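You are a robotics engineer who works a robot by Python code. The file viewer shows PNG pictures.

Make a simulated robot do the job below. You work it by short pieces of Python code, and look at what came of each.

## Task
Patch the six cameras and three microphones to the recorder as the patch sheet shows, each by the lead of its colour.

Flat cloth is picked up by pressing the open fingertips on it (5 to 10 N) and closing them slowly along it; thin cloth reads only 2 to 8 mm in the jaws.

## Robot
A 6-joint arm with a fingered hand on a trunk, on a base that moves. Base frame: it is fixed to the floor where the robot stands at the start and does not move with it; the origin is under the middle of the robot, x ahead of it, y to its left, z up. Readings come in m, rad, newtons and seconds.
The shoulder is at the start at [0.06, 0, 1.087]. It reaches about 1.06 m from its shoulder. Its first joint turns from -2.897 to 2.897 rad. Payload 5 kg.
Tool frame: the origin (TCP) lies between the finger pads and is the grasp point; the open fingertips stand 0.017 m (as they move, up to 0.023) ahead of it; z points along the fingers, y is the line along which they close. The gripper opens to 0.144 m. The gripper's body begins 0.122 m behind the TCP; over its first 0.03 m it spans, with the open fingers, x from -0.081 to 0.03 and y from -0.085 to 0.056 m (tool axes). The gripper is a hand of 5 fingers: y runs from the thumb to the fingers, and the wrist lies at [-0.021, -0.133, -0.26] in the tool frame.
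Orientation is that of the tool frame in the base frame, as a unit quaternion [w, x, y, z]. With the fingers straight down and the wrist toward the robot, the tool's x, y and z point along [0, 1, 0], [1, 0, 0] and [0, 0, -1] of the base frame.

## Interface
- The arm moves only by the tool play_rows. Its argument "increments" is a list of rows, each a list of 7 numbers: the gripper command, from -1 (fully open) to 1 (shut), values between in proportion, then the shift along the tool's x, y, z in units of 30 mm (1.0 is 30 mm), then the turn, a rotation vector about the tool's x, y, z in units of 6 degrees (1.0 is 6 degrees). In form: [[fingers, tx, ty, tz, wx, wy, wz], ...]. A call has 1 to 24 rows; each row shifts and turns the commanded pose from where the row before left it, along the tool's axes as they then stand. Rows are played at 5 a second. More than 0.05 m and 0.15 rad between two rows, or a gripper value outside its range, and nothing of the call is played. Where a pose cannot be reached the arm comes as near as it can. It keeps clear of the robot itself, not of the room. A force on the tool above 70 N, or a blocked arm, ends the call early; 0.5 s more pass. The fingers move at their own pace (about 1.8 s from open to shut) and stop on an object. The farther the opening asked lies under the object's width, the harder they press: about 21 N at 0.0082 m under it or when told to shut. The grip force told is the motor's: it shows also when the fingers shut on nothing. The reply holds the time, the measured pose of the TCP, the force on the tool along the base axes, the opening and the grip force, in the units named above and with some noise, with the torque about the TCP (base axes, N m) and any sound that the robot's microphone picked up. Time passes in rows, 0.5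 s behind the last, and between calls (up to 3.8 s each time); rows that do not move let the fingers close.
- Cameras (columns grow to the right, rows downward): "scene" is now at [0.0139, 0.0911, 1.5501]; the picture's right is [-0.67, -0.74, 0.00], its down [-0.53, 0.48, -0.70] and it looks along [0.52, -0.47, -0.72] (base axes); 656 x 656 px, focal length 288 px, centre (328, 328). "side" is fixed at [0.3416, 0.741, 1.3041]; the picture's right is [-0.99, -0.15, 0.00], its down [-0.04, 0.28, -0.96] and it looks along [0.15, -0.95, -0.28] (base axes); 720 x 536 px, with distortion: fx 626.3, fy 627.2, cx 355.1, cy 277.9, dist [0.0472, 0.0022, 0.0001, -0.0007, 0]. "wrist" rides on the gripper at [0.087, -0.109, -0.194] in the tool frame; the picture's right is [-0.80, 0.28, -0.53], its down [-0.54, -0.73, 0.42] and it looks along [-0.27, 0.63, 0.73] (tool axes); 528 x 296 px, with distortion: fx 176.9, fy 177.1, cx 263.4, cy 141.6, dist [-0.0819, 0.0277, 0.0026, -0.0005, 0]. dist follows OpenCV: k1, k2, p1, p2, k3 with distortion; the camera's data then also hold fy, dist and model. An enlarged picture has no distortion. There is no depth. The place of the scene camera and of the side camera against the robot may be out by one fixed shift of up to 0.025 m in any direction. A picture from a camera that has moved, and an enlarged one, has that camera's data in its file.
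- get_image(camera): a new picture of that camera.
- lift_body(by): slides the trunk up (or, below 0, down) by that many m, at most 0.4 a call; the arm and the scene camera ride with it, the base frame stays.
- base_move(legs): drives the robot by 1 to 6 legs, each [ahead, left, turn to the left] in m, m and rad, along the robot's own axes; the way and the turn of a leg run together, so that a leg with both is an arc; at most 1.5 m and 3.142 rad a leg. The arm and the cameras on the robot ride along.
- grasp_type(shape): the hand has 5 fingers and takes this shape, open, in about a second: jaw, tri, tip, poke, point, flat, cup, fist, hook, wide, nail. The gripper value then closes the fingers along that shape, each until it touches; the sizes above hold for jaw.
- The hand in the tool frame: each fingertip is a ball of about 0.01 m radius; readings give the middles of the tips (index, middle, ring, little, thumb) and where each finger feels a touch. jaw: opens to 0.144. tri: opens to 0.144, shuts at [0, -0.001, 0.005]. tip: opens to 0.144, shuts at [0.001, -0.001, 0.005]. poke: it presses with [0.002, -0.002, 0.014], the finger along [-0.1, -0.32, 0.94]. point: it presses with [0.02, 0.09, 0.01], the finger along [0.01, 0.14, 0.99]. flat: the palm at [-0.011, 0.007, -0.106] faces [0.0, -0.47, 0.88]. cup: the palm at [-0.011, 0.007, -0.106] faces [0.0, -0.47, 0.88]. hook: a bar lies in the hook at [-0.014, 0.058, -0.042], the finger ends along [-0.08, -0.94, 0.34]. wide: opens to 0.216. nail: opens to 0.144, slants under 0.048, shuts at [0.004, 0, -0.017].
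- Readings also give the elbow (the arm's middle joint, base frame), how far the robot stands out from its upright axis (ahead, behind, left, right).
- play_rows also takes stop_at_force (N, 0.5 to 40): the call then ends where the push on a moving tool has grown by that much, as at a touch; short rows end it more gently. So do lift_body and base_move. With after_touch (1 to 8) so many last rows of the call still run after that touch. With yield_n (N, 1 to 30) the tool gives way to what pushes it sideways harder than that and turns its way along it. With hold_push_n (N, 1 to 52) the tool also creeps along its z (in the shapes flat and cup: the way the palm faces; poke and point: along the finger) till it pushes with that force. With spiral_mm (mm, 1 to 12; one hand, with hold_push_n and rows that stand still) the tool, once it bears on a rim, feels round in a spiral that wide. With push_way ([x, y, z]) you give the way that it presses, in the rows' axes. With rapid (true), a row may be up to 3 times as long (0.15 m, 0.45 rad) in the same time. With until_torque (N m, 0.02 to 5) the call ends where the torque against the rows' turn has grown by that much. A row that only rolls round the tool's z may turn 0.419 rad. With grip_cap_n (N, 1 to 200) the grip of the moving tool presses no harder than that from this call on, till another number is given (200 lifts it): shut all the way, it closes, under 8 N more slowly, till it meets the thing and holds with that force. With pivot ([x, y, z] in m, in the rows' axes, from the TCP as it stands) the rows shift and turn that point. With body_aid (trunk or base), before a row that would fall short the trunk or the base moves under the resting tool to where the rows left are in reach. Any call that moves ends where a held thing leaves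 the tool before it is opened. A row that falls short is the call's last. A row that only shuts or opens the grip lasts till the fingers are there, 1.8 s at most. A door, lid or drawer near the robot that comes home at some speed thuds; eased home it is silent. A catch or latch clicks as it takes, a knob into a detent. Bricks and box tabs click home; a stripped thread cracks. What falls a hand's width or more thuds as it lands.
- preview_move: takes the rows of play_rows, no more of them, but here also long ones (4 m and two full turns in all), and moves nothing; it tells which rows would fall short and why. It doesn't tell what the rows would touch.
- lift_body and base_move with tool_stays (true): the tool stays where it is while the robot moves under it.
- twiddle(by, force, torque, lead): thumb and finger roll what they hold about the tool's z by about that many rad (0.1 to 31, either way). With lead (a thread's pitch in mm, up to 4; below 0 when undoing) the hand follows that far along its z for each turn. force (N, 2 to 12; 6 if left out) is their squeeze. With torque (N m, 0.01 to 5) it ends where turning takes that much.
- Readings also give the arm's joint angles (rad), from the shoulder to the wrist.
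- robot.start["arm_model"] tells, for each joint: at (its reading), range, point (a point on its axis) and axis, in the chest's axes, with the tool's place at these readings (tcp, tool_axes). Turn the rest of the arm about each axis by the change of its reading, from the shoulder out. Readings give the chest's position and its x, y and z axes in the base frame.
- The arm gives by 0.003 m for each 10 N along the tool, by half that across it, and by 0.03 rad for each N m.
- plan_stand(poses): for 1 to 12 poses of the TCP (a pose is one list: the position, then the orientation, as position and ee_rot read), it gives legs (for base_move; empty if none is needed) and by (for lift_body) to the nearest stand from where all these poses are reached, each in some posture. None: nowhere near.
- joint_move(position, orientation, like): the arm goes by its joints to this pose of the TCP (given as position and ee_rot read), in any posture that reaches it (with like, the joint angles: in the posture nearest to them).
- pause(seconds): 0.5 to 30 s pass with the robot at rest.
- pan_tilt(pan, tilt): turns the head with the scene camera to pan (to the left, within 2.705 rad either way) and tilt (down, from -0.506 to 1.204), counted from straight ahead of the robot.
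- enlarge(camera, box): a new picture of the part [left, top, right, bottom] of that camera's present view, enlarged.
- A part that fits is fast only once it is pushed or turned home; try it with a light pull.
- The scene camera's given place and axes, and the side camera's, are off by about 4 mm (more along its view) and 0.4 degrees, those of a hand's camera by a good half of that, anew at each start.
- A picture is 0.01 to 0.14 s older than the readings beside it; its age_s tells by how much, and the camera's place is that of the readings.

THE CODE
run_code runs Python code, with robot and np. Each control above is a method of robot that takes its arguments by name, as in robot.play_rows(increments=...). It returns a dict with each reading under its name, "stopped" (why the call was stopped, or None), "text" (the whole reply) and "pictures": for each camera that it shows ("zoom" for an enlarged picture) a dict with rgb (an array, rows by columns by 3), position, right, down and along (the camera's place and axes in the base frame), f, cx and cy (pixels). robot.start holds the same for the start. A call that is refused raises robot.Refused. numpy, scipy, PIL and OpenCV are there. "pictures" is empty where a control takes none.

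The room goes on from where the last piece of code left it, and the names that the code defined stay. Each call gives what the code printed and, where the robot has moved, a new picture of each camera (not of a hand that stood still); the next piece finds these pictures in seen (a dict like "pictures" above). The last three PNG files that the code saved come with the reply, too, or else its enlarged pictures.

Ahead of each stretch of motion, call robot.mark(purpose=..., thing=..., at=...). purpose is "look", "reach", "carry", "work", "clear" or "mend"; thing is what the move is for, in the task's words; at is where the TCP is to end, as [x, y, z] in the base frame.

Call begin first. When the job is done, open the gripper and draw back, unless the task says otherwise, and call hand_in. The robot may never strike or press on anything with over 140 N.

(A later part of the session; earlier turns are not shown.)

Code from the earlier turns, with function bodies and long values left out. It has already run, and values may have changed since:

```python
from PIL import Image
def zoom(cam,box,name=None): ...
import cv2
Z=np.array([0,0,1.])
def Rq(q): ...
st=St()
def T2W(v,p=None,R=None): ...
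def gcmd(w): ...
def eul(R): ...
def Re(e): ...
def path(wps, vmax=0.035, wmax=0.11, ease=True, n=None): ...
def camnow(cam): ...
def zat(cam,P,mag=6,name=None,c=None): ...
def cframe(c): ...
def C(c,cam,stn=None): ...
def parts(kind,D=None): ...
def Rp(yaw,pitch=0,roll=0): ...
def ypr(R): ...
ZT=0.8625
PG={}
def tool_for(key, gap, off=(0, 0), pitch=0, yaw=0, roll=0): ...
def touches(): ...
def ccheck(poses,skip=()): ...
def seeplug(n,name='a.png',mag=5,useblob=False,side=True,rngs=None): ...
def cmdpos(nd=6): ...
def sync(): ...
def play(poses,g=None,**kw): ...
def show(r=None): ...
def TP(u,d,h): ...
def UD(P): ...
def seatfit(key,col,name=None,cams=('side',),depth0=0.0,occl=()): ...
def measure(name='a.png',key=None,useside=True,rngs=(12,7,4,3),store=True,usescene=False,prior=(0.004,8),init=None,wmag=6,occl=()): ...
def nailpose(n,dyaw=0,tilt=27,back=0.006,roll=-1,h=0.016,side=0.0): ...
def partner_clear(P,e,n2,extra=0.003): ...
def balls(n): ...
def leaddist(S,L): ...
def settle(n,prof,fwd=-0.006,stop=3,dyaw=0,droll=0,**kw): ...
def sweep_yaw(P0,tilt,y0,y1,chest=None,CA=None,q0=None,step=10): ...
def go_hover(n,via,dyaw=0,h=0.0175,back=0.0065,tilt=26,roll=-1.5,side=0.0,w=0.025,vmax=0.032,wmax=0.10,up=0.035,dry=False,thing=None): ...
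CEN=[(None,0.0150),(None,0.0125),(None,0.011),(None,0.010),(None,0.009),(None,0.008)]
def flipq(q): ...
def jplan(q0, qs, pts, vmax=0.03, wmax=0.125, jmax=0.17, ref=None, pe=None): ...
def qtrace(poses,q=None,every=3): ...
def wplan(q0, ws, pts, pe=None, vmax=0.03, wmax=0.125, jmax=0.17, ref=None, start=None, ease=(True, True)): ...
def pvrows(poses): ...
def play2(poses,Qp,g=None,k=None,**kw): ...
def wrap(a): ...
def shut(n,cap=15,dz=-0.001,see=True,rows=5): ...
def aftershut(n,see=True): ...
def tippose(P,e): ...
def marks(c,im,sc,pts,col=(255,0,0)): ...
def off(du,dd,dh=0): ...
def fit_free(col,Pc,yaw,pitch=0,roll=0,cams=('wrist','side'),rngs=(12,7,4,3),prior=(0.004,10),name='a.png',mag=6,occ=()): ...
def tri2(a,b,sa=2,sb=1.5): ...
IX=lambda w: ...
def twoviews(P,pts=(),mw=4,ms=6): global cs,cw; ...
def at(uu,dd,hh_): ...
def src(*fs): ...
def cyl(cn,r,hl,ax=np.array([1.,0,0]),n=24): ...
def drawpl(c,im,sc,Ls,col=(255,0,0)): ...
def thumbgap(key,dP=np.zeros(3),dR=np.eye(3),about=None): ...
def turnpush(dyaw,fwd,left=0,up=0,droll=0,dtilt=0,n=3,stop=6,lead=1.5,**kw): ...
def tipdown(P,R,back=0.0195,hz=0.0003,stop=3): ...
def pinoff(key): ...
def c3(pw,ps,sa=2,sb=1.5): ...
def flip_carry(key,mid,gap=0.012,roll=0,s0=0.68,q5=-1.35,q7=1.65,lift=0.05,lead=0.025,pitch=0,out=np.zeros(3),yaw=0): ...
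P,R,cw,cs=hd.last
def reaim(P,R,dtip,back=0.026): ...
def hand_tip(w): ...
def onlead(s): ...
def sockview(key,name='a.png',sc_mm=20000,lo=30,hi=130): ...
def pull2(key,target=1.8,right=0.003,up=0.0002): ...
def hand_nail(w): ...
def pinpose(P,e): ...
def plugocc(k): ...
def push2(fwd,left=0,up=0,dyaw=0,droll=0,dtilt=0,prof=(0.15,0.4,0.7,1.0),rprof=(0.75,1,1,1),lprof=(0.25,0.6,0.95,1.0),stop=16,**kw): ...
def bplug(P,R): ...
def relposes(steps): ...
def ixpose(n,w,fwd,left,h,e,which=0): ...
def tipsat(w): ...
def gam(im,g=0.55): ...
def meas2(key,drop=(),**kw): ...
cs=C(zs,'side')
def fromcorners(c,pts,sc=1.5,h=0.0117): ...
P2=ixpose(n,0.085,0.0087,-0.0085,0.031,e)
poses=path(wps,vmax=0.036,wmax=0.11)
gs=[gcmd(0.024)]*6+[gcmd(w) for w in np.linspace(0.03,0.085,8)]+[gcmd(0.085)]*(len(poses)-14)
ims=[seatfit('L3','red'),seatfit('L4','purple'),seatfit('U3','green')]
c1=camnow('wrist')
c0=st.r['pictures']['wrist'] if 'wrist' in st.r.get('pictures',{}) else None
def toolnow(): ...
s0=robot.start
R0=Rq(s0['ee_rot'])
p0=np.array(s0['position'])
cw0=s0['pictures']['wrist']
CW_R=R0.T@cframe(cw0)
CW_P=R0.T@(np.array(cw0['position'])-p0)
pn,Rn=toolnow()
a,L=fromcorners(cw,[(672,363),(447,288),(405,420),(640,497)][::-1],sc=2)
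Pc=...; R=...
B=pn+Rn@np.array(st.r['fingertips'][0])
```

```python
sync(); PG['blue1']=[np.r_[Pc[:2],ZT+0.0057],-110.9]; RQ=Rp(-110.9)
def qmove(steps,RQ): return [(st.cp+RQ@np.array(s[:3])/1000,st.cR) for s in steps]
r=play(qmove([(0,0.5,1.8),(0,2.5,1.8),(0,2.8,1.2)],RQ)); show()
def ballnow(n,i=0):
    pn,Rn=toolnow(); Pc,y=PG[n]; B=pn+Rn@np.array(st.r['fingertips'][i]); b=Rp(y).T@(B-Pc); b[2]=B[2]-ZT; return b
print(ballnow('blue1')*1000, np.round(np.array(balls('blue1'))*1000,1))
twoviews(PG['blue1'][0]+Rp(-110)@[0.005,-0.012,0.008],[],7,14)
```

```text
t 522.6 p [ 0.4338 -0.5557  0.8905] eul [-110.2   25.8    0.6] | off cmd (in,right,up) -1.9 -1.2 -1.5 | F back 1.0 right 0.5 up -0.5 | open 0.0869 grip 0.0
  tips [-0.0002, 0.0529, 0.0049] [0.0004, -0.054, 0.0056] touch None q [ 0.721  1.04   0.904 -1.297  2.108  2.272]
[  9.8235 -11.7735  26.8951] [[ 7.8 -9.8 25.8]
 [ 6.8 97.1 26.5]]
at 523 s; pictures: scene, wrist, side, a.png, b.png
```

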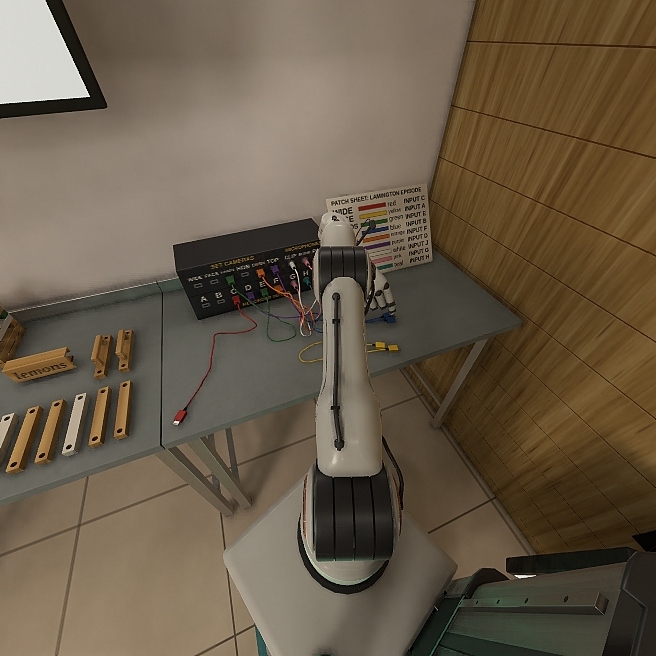

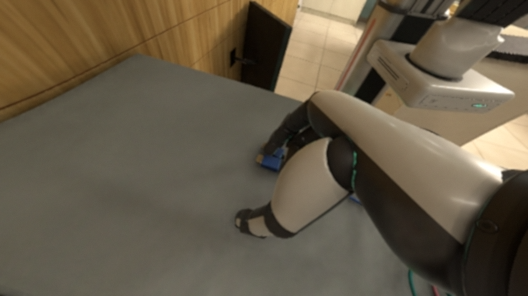

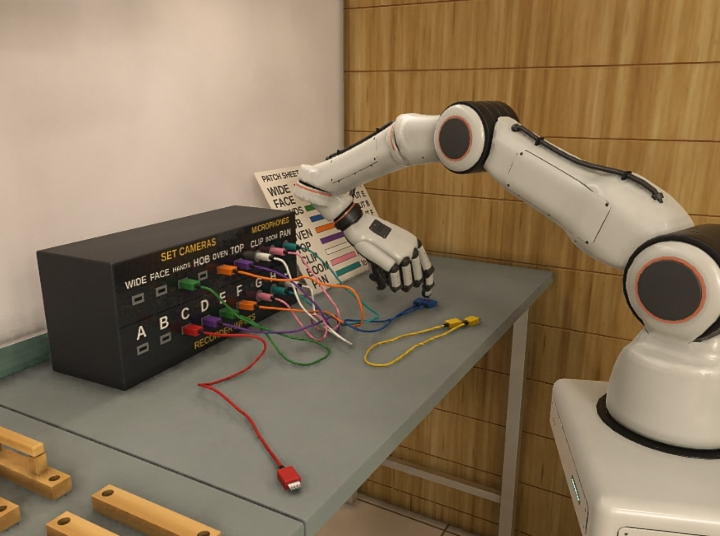

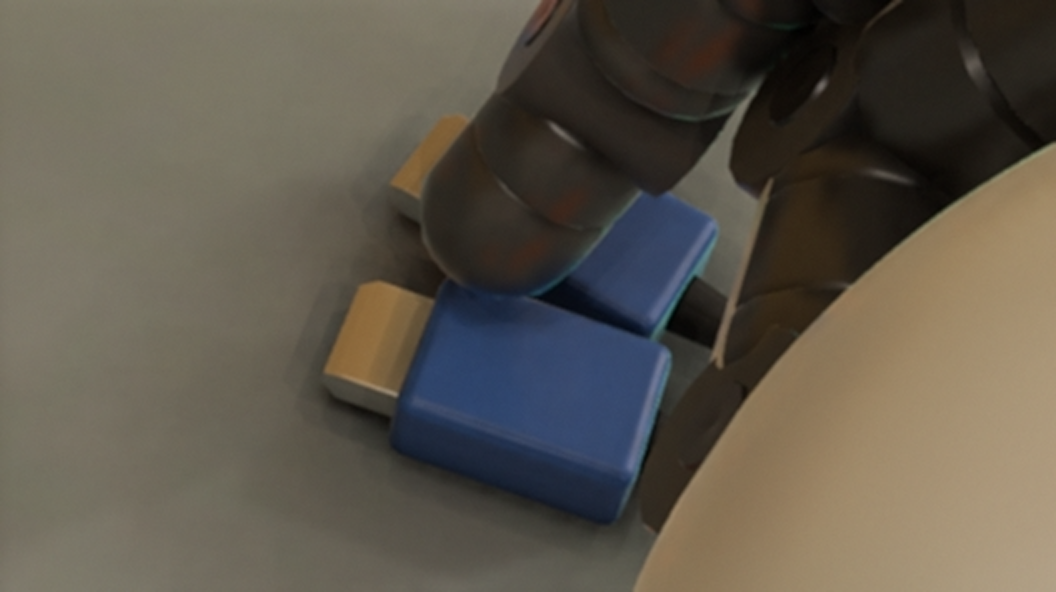

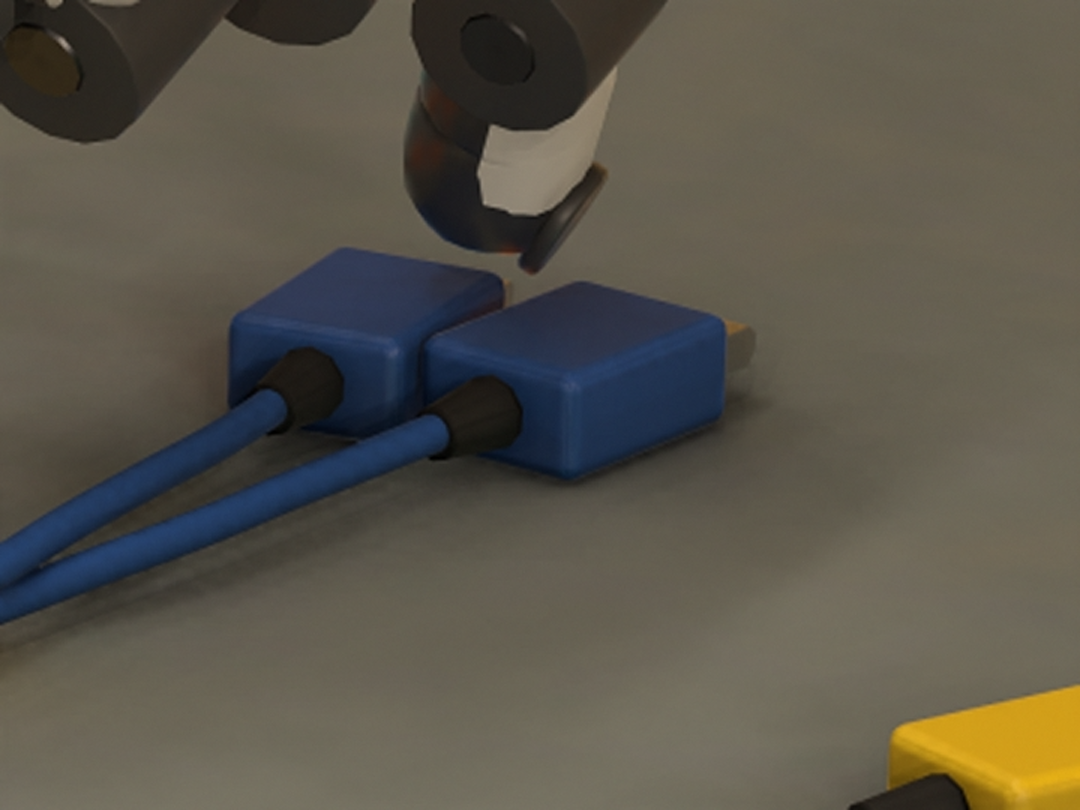

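```python
CW_P=np.array([0.087,-0.109,-0.194])
b0=np.array(balls('blue1')[0])*1000
tg=[(10,-8.6,24.3),(10,-8.6,21.8),(10,-11,21),(10,-14,19.8),(10,-17,17.6),(9.5,-20.5,15.3),(7.5,-24.5,14.5),(4.5,-28.5,14.5),(1.5,-32.5,14.5),(-1,-37,14.5),(-2.5,-41.5,14.5),(-3,-45,14.5)]
poses=qmove([np.array(t)-b0 for t in tg],RQ)
robot.mark(purpose='work',thing='blue lead: slide the outer plug clear of the inner one',at=list(poses[-1][0]))
r=play(poses,stop_at_force=6); show(); print(np.round(np.array(balls('blue1'))*1000,1))
twoviews(PG['blue1'][0]+Rp(-110)@[0.0,-0.03,0.008],[],4,8)
```

```text
t 525.5 p [ 0.406  -0.5339  0.8813] eul [-110.1   25.9    0.7] | off cmd (in,right,up) -0.5 -0.8 0.6 | F back 0.7 right 0.4 up -0.4 | open 0.0858 grip 0.1
  tips [0.0, 0.0521, 0.0063] [0.0004, -0.054, 0.0056] touch None q [ 0.723  0.922  1.143 -1.208  1.953  2.423]
[[ -1.8 -42.7  15.4]
 [ -3.7  63.3  17.4]]
at 526 s; pictures: scene, wrist, side, a.png, b.png
```

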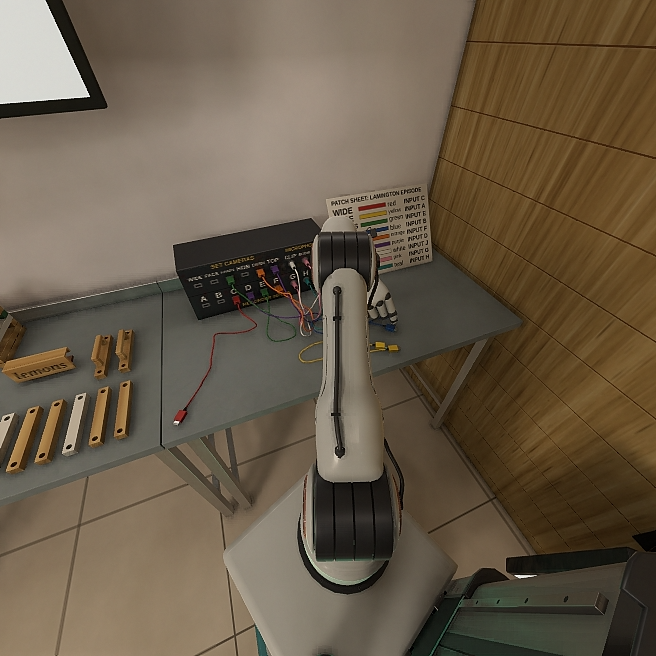

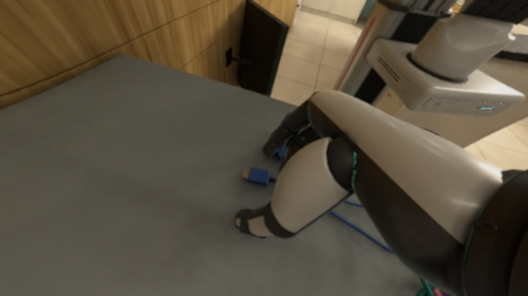

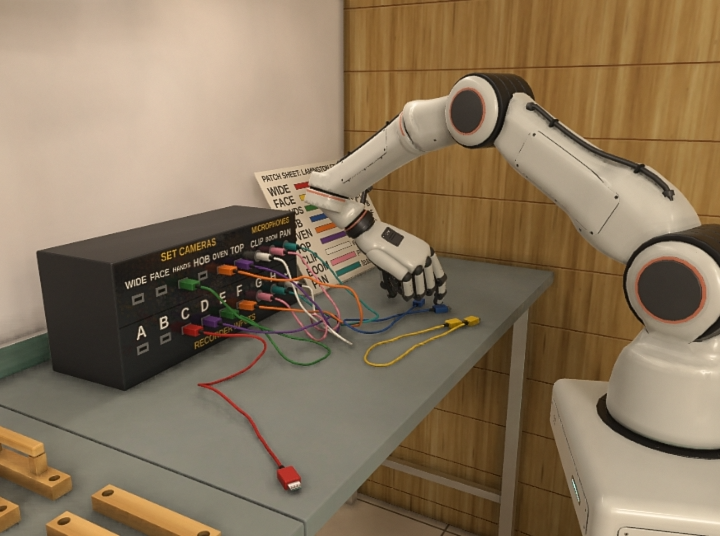

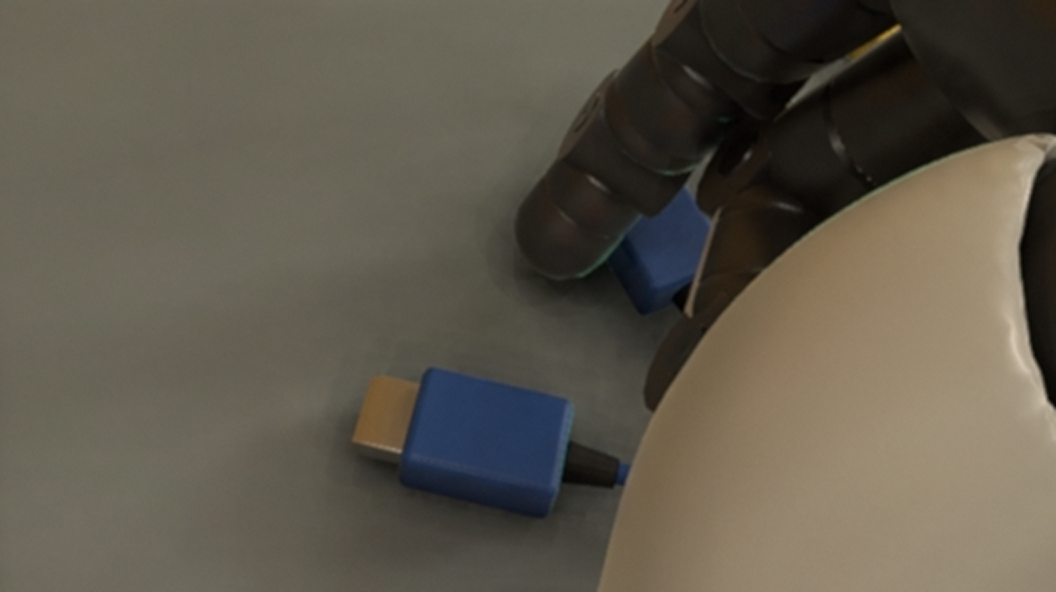

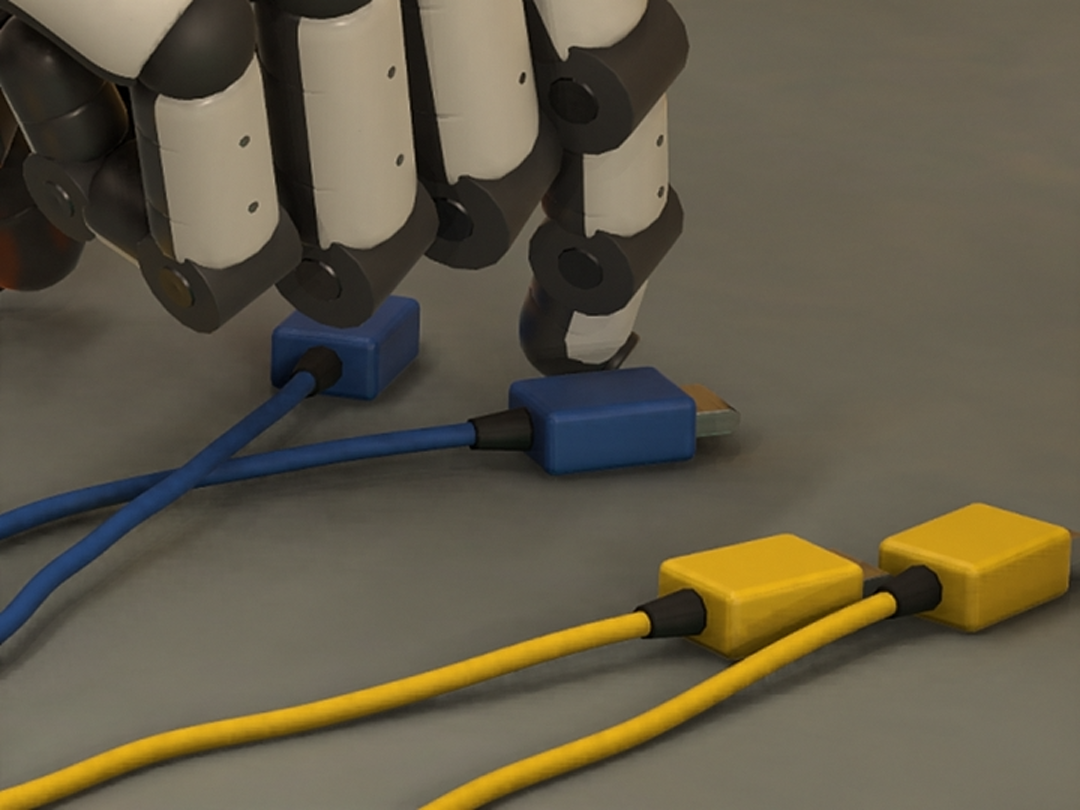

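```python
a,L=fromcorners(cs,[(510,383),(655,367),(696,400),(545,418)]); PG['blue2']=a; print(UD(a[0]).round(4),a[1],L)
Pc,R=fit_free('blue',PG['blue1'][0],PG['blue1'][1],0,0,name='c.png',cams=('wrist',)); seeplug('blue1',side=False)
Pc,y=PG['blue1']; RQ=Rp(y)
for f,l in ((-0.014,0.01),(0.014,0.01),(-0.024,0)): print((RQ.T@(a[0]+Rp(a[1])@[f,l,0]-Pc)*1000).round(1))
P,e=nailpose('blue1',-2,h=0.0125,back=0.0095,tilt=26,roll=-1.5); print(partner_clear(P,e,'blue2'))
```

```text
[0.5676 0.2898 0.0057] -151.94130972142332 0.02829821219080461
blue centre [0.5866 0.2355 0.0042] ypr [-104.2   -0.5    0.3] [122] 0.03
blue1 moved [1.9 1.9 0.3] yaw -104.0 pts 101 err 0.36
   index ball from plug middle (fwd,left,over table) [ -4.6 -43.6  15.4]
   thumb ball from plug middle (fwd,left,over table) [ 6.2 61.9 17.4]
[-25.5 -36.2  -0.3]
[ -6.8 -57.   -0.3]
[-39.7 -35.5  -0.3]
(np.float64(-0.0003845247806214414), 12)
at 526 s; pictures: c.png, a.png
```

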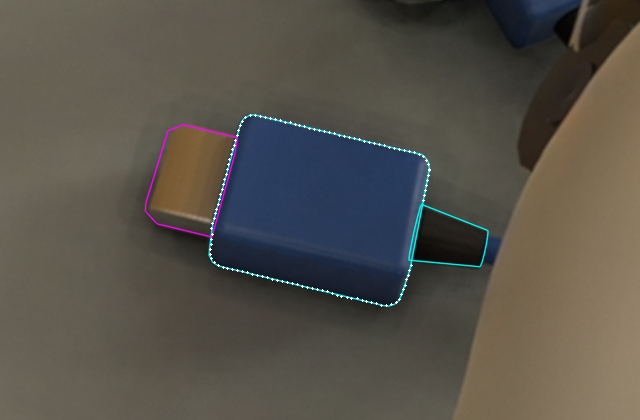

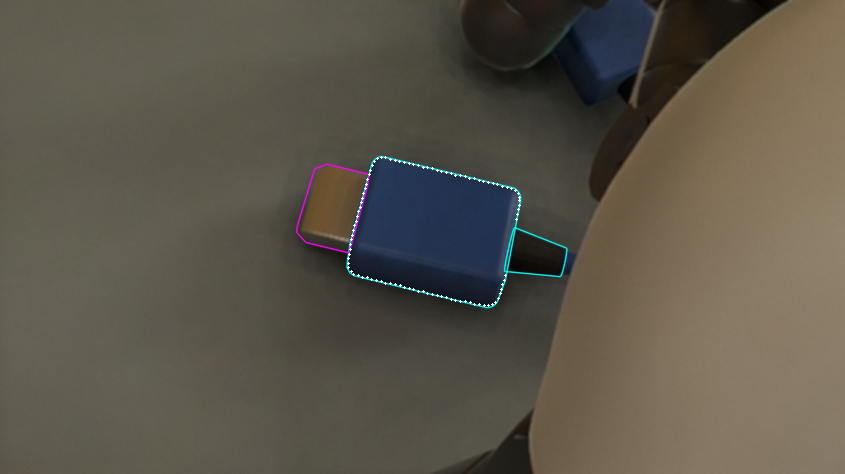

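```python
n='blue1'; b0=np.array(balls(n)[0])*1000
tg=[(-8,-39,15),(-12.5,-34.8,14.8),(-16,-37,14.8),(-19.5,-40.5,14.8),(-23,-44,14.8),(-25,-47.5,14.8)]
p1=qmove([np.array(t)-b0 for t in tg],RQ)
P,e=nailpose(n,3,h=0.0185,back=0.0095,tilt=26,roll=-1.5); e0=eul(st.cR); p0=p1[-1][0].copy(); p2=[]
for s,sz in ((0.12,0),(0.35,0),(0.6,0.0),(0.8,0.1),(0.93,0.3),(1,0.6),(1,0.85),(1,1)):
    X=p0+(P-p0)*s; X[2]=p0[2]+(P[2]-p0[2])*sz; p2.append((X,Re(e0+(np.array(e)-e0)*s)))
ccheck(p1+p2)
robot.mark(purpose='reach',thing='blue lead, first plug',at=list(P))
r=play(p1+p2,[st.g]*len(p1)+[gcmd(0.026)]*len(p2)); show(); seeplug(n)
Image.fromarray(gam(cv2.resize(zat('side',PG[n][0]+RQ@[-0.01,-0.03,0.005],9)['rgb'],None,fx=1.4,fy=1.4,interpolation=cv2.INTER_CUBIC),0.7)).save('b.png')
```

```text
rows 14, box 47 mm (row 1, ball 58), plugs 68 mm (row 13, ball 59), table 8, joint step 0.03, ik err 0.0001, q [ 0.71  0.87  0.    1.3  -1.21  1.78  2.48]
t 528.8 p [ 0.398  -0.5277  0.8607] eul [-101.4   25.8   -1.4] | off cmd (in,right,up) -0.3 -1.4 -0.9 | F back 0.0 right 0.2 up -0.6 | open 0.0245 grip 0.1
  tips [0.0026, 0.0226, -0.0158] [0.0031, -0.0236, -0.0171] touch None q [ 0.707  0.873  1.3   -1.201  1.785  2.473]
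blue1 moved [0.2 0.2 0. ] yaw -103.9 pts 84 err 0.19
   index ball from plug middle (fwd,left,over table) [ -9.7 -23.4  16.9]
   thumb ball from plug middle (fwd,left,over table) [-11.3  22.8  17.2]
at 529 s; pictures: scene, wrist, side, a.png, b.png
```

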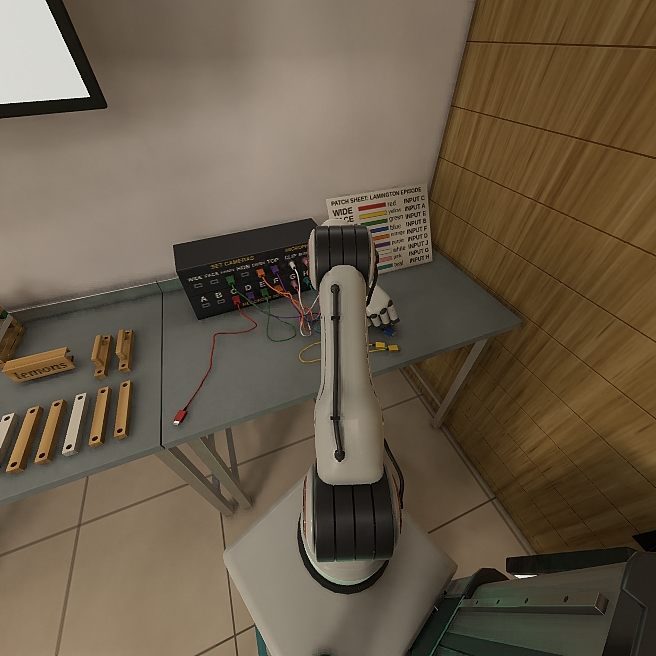

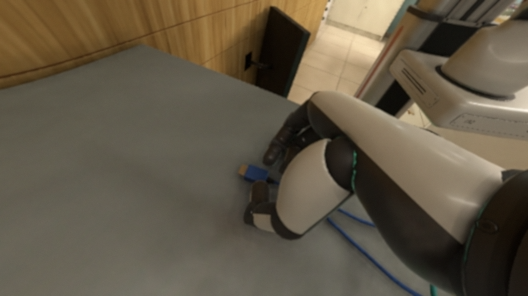

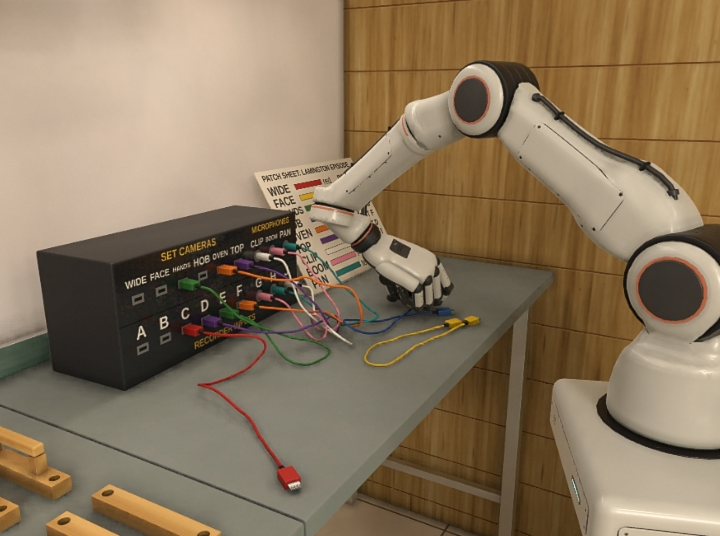

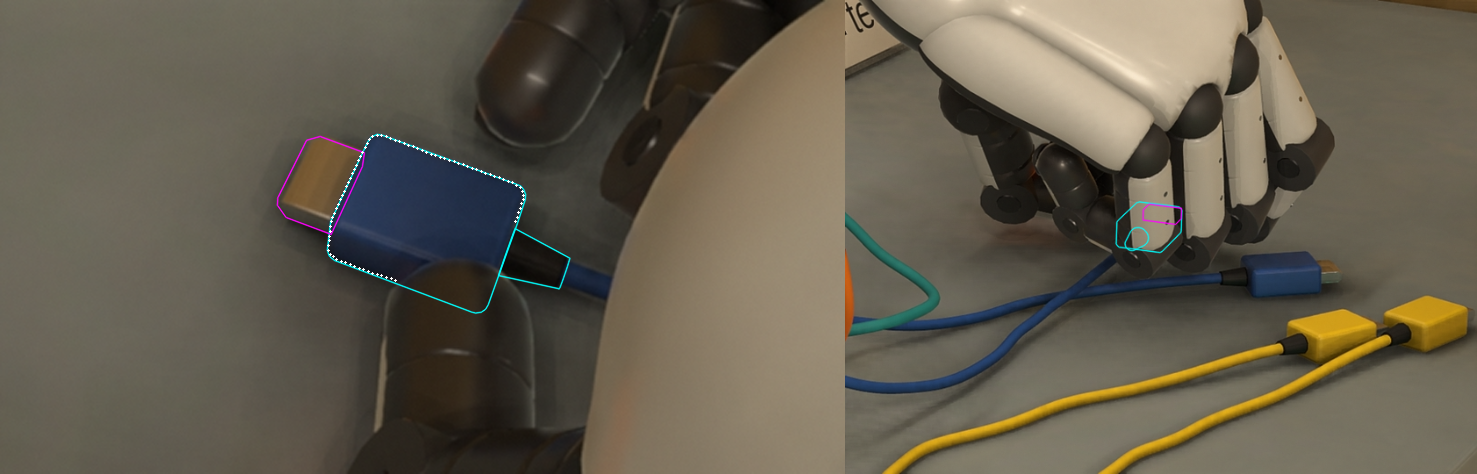

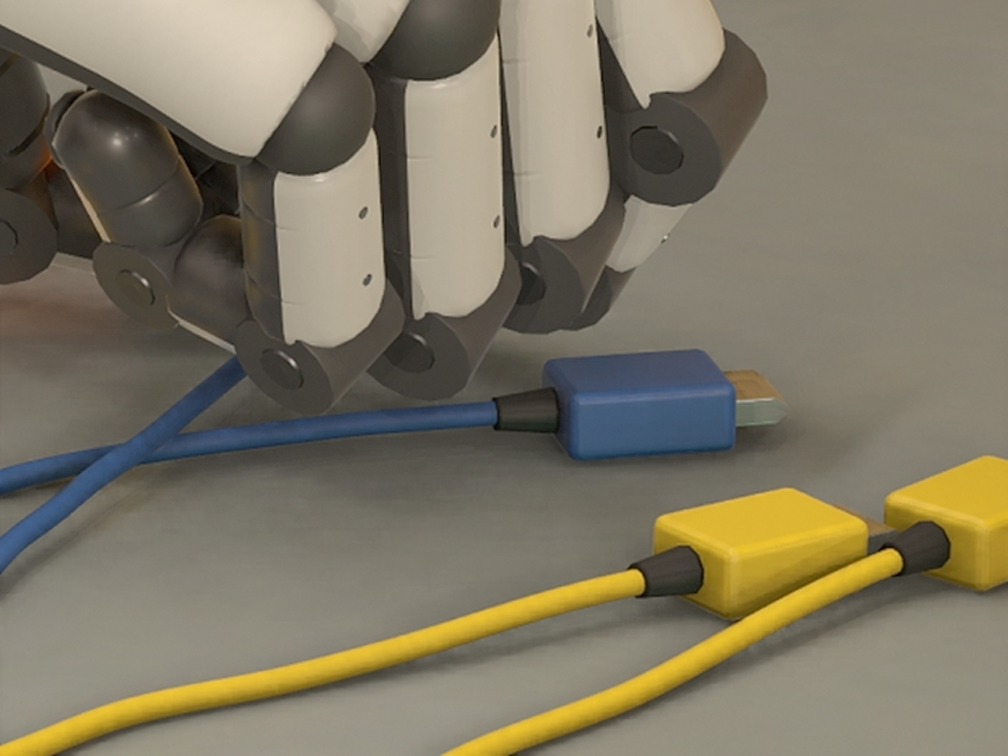

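```python
r=settle(n,CEN,fwd=-0.0092,stop=3.2)
b=balls(n)
if min(b[0][2],b[1][2])<0.0138: shut(n); P,R=measure(name='b.png',useside=False); touches()
```

```text
STOPPED: stopped in row 6: the force on the tool changed by as much as was asked; the commanded pose now lies on the ro
t 530.7 p [ 0.3979 -0.5285  0.8553] eul [-101.6   25.8   -1.3] | off cmd (in,right,up) -0.7 -1.2 0.5 | F back 0.3 right -0.1 up 1.0 | open 0.0259 grip 0.0
  tips [0.0026, 0.0226, -0.0158] [0.0027, -0.0242, -0.0179] touch [None, None, None, None, [-0.0043, -0.0283, -0.0083]] q [ 0.709  0.881  1.297 -1.196  1.777  2.482]
balls [[-9.0, -23.3, 11.4], [-11.2, 23.5, 12.4]]
t 532.8 p [ 0.3989 -0.5285  0.8537] eul [-101.8   25.7   -1.1] | off cmd (in,right,up) 0.2 -1.5 -0.1 | F back -0.4 right -0.0 up 2.2 | open 0.0146 grip 15.1
  tips [0.0043, 0.0165, -0.0155] [0.004, -0.0197, -0.0189] touch [[0.0038, 0.0097, -0.0153], None, None, None, [0.0013, -0.0132, -0.0146]] q [ 0.709  0.885  1.295 -1.196  1.775  2.482]
blue1 moved [ 1.  -1.3  0. ] yaw -102.1 pts 65 err 0.29
   index ball from plug middle (fwd,left,over table) [ -9.3 -17.1  10.1]
   thumb ball from plug middle (fwd,left,over table) [-10.9  19.1  12.4]
 finger 0 in plug frame: touch [-23.7 -10.3   3.6] ball [-23.3 -17.1   4.1]
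 finger 4 in plug frame: touch [-25.5  12.6   1.5] ball [-24.9  19.1   6.4]
plug in tool [23.6 -0.8 -1.9]
plug in tool [22.9  0.4 -0. ] ypr in grip [-0.   0.7 -0.1] pts [77] err mm 0.02 wrist shift [0.  0.  0.1]
 finger 0 in plug frame: touch [-23.9  -9.4   5.2] ball [-23.5 -16.2   5.6]
 finger 4 in plug frame: touch [-25.8  13.5   3.5] ball [-25.3  20.    8.6]
at 533 s; pictures: scene, wrist, side, a.png, b.png
```

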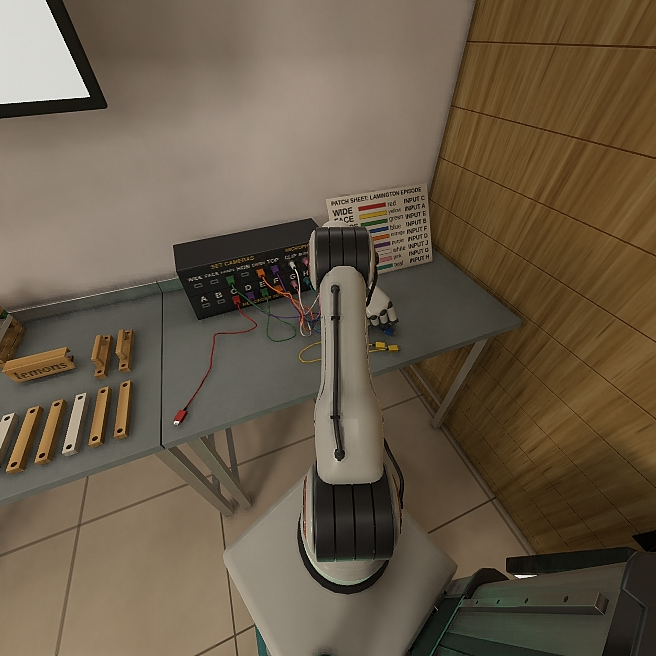

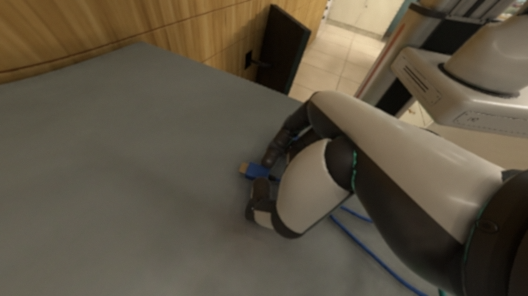

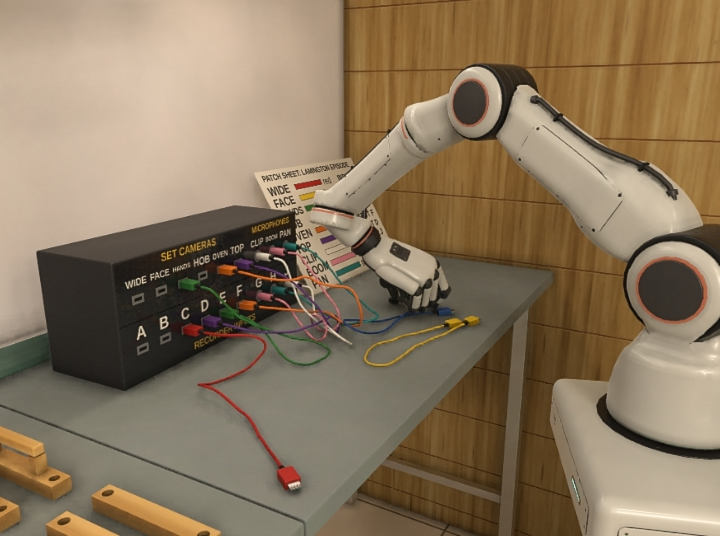

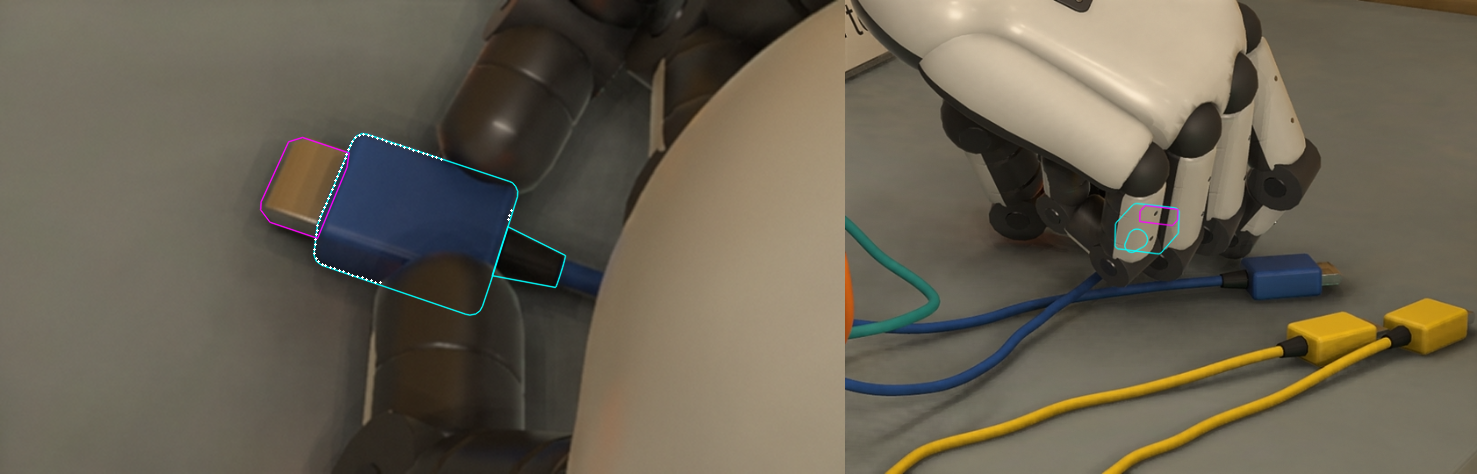

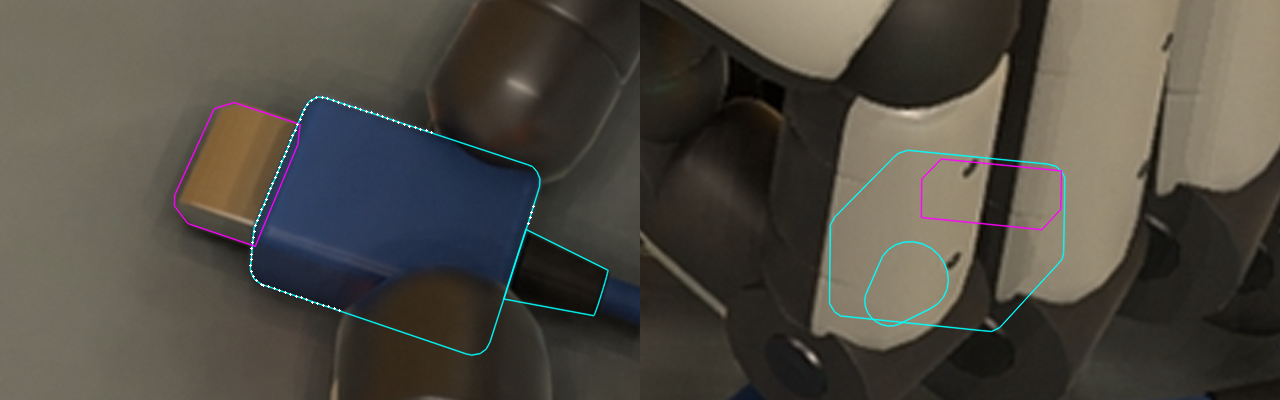

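```python
key='U4'
via=[pinpose(TP(0.572,0.245,0.06),[-98,26,-1]),pinpose(TP(0.46,0.295,0.125),[-75,26,0]),pinpose(TP(0.29,0.27,0.16),[-45,26,0]),pinpose(TP(0.195,0.15,0.16),[-24,24,0])]
p0=st.cp.copy(); pre=[(p0+Z*0.004,st.cR),(p0+Z*0.011,st.cR)]; st.cp=pre[-1][0]
try: poses=pre+path(via,vmax=0.028,wmax=0.11)
finally: st.cp=p0
ccheck(poses); print(len(poses)); 
robot.mark(purpose='carry',thing='blue lead, plug to HOB',at=list(tool_for(key,0.011)[0]))
r=play(poses); show(); sync(); P,R=measure(name='c.png'); touches()
twoviews(TP(0.33,0.17,0.07),[],2,2.8)
```

```text
rows 23, box 65 mm (row 0, ball 58), plugs 64 mm (row 0, ball 59), table 5, joint step 0.12, ik err 0.0000, q [ 0.04  0.24  0.    1.91 -1.23  1.29  2.2 ]
23
t 538.6 p [ 0.6102 -0.1964  1.0045] eul [-24.3  24.5   0.3] | off cmd (in,right,up) 2.7 2.2 1.6 | F back -0.4 right -0.1 up -1.0 | open 0.0132 grip 7.4
  tips [0.0038, 0.0168, -0.0137] [0.0039, -0.02, -0.0185] touch [[0.004, 0.0096, -0.015], None, None, None, [0.0037, -0.0105, -0.0166]] q [ 0.047  0.236  1.904 -1.229  1.274  2.199]
plug in tool [22.2 -0.5 -1. ] ypr in grip [ 1.   3.3 -0.7] pts [72, 33] err mm 0.05 wrist shift [-0.  -0.5  1.6]
 finger 0 in plug frame: touch [-22.5  -9.7   5.4] ball [-22.3 -16.9   4. ]
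 finger 4 in plug frame: touch [-23.1  10.4   6.9] ball [-23.5  19.8   8.9]
at 539 s; pictures: scene, wrist, side, c.png, a.png, b.png
```

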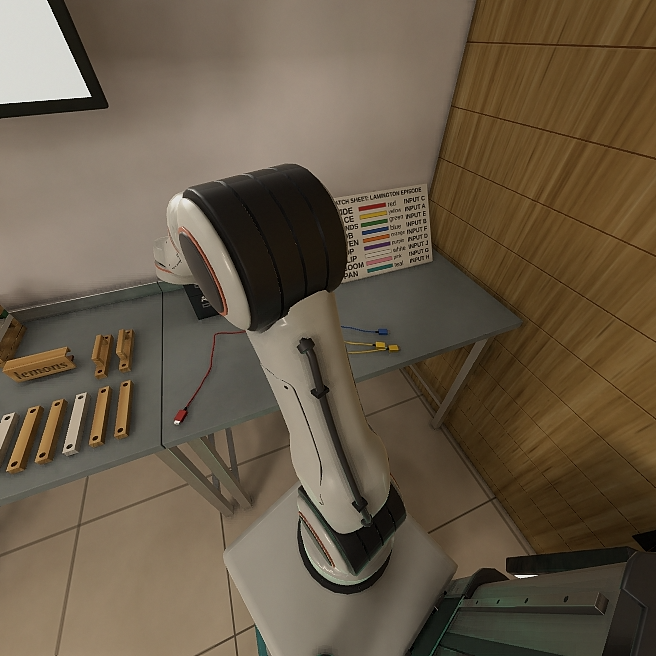

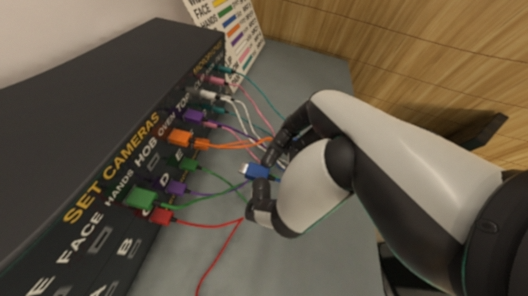

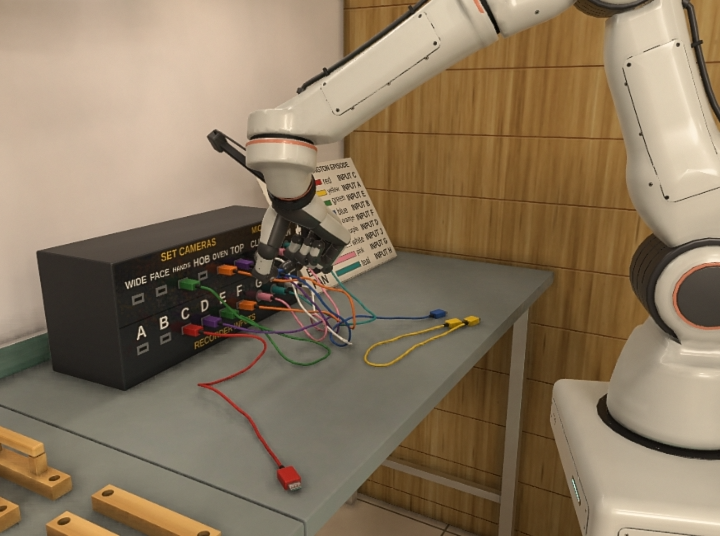

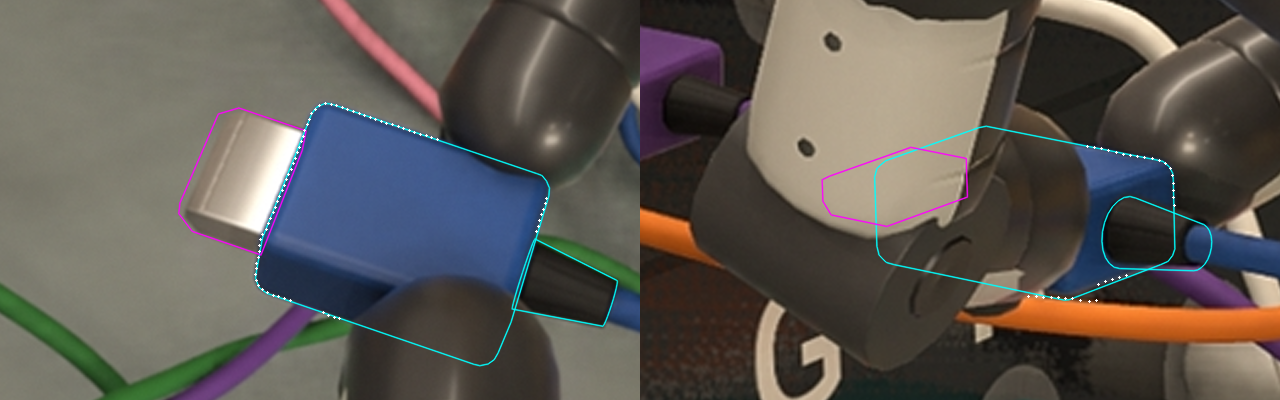

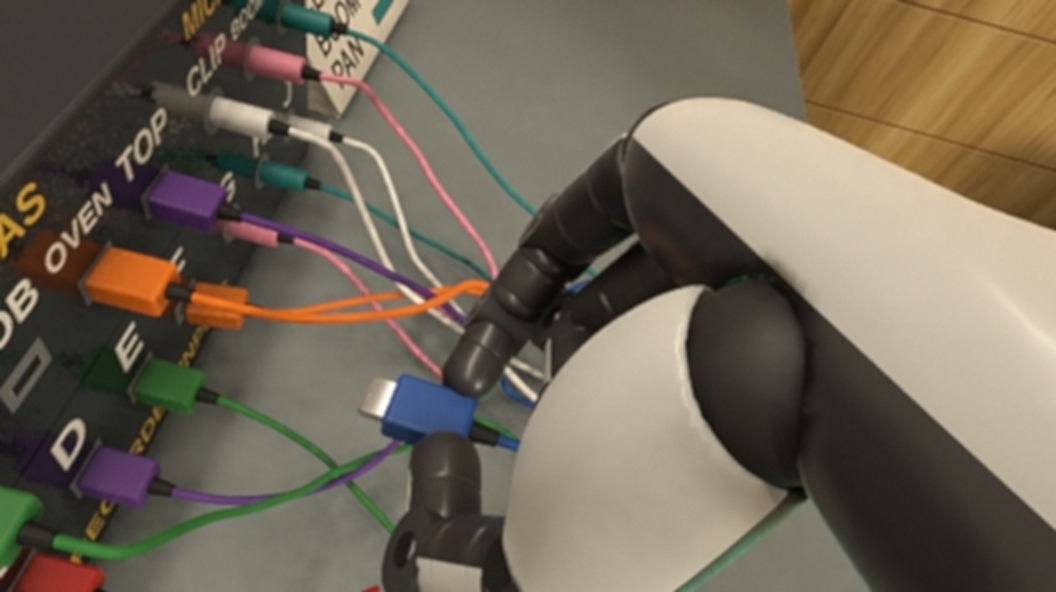

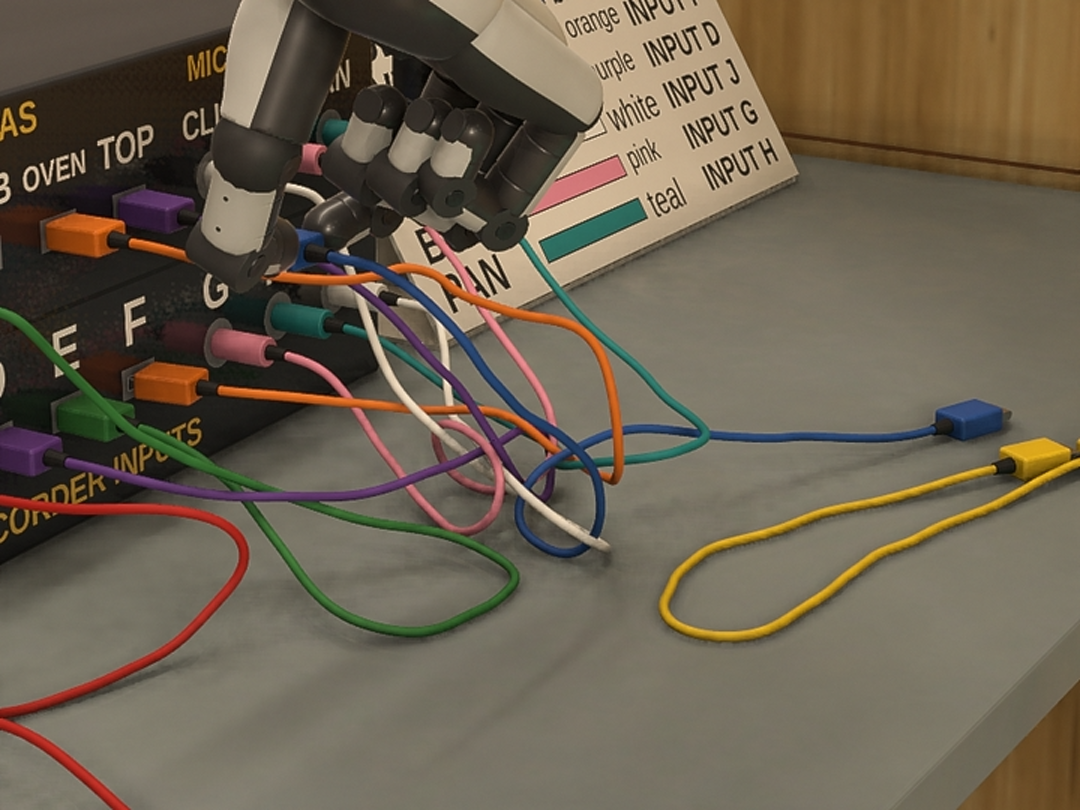

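```python
cs=C(zat('side',TP(0.33,0.19,0.04),9),'side')
Image.fromarray(gam(cv2.resize(cs['rgb'],None,fx=1.7,fy=1.7,interpolation=cv2.INTER_CUBIC),0.8)).save('a.png')
Image.fromarray(gam(cv2.resize(zoom('wrist',[240,125,330,190])['rgb'],None,fx=2.2,fy=2.2,interpolation=cv2.INTER_CUBIC),0.7)).save('b.png')
```

```text
at 539 s; pictures: a.png, b.png
```

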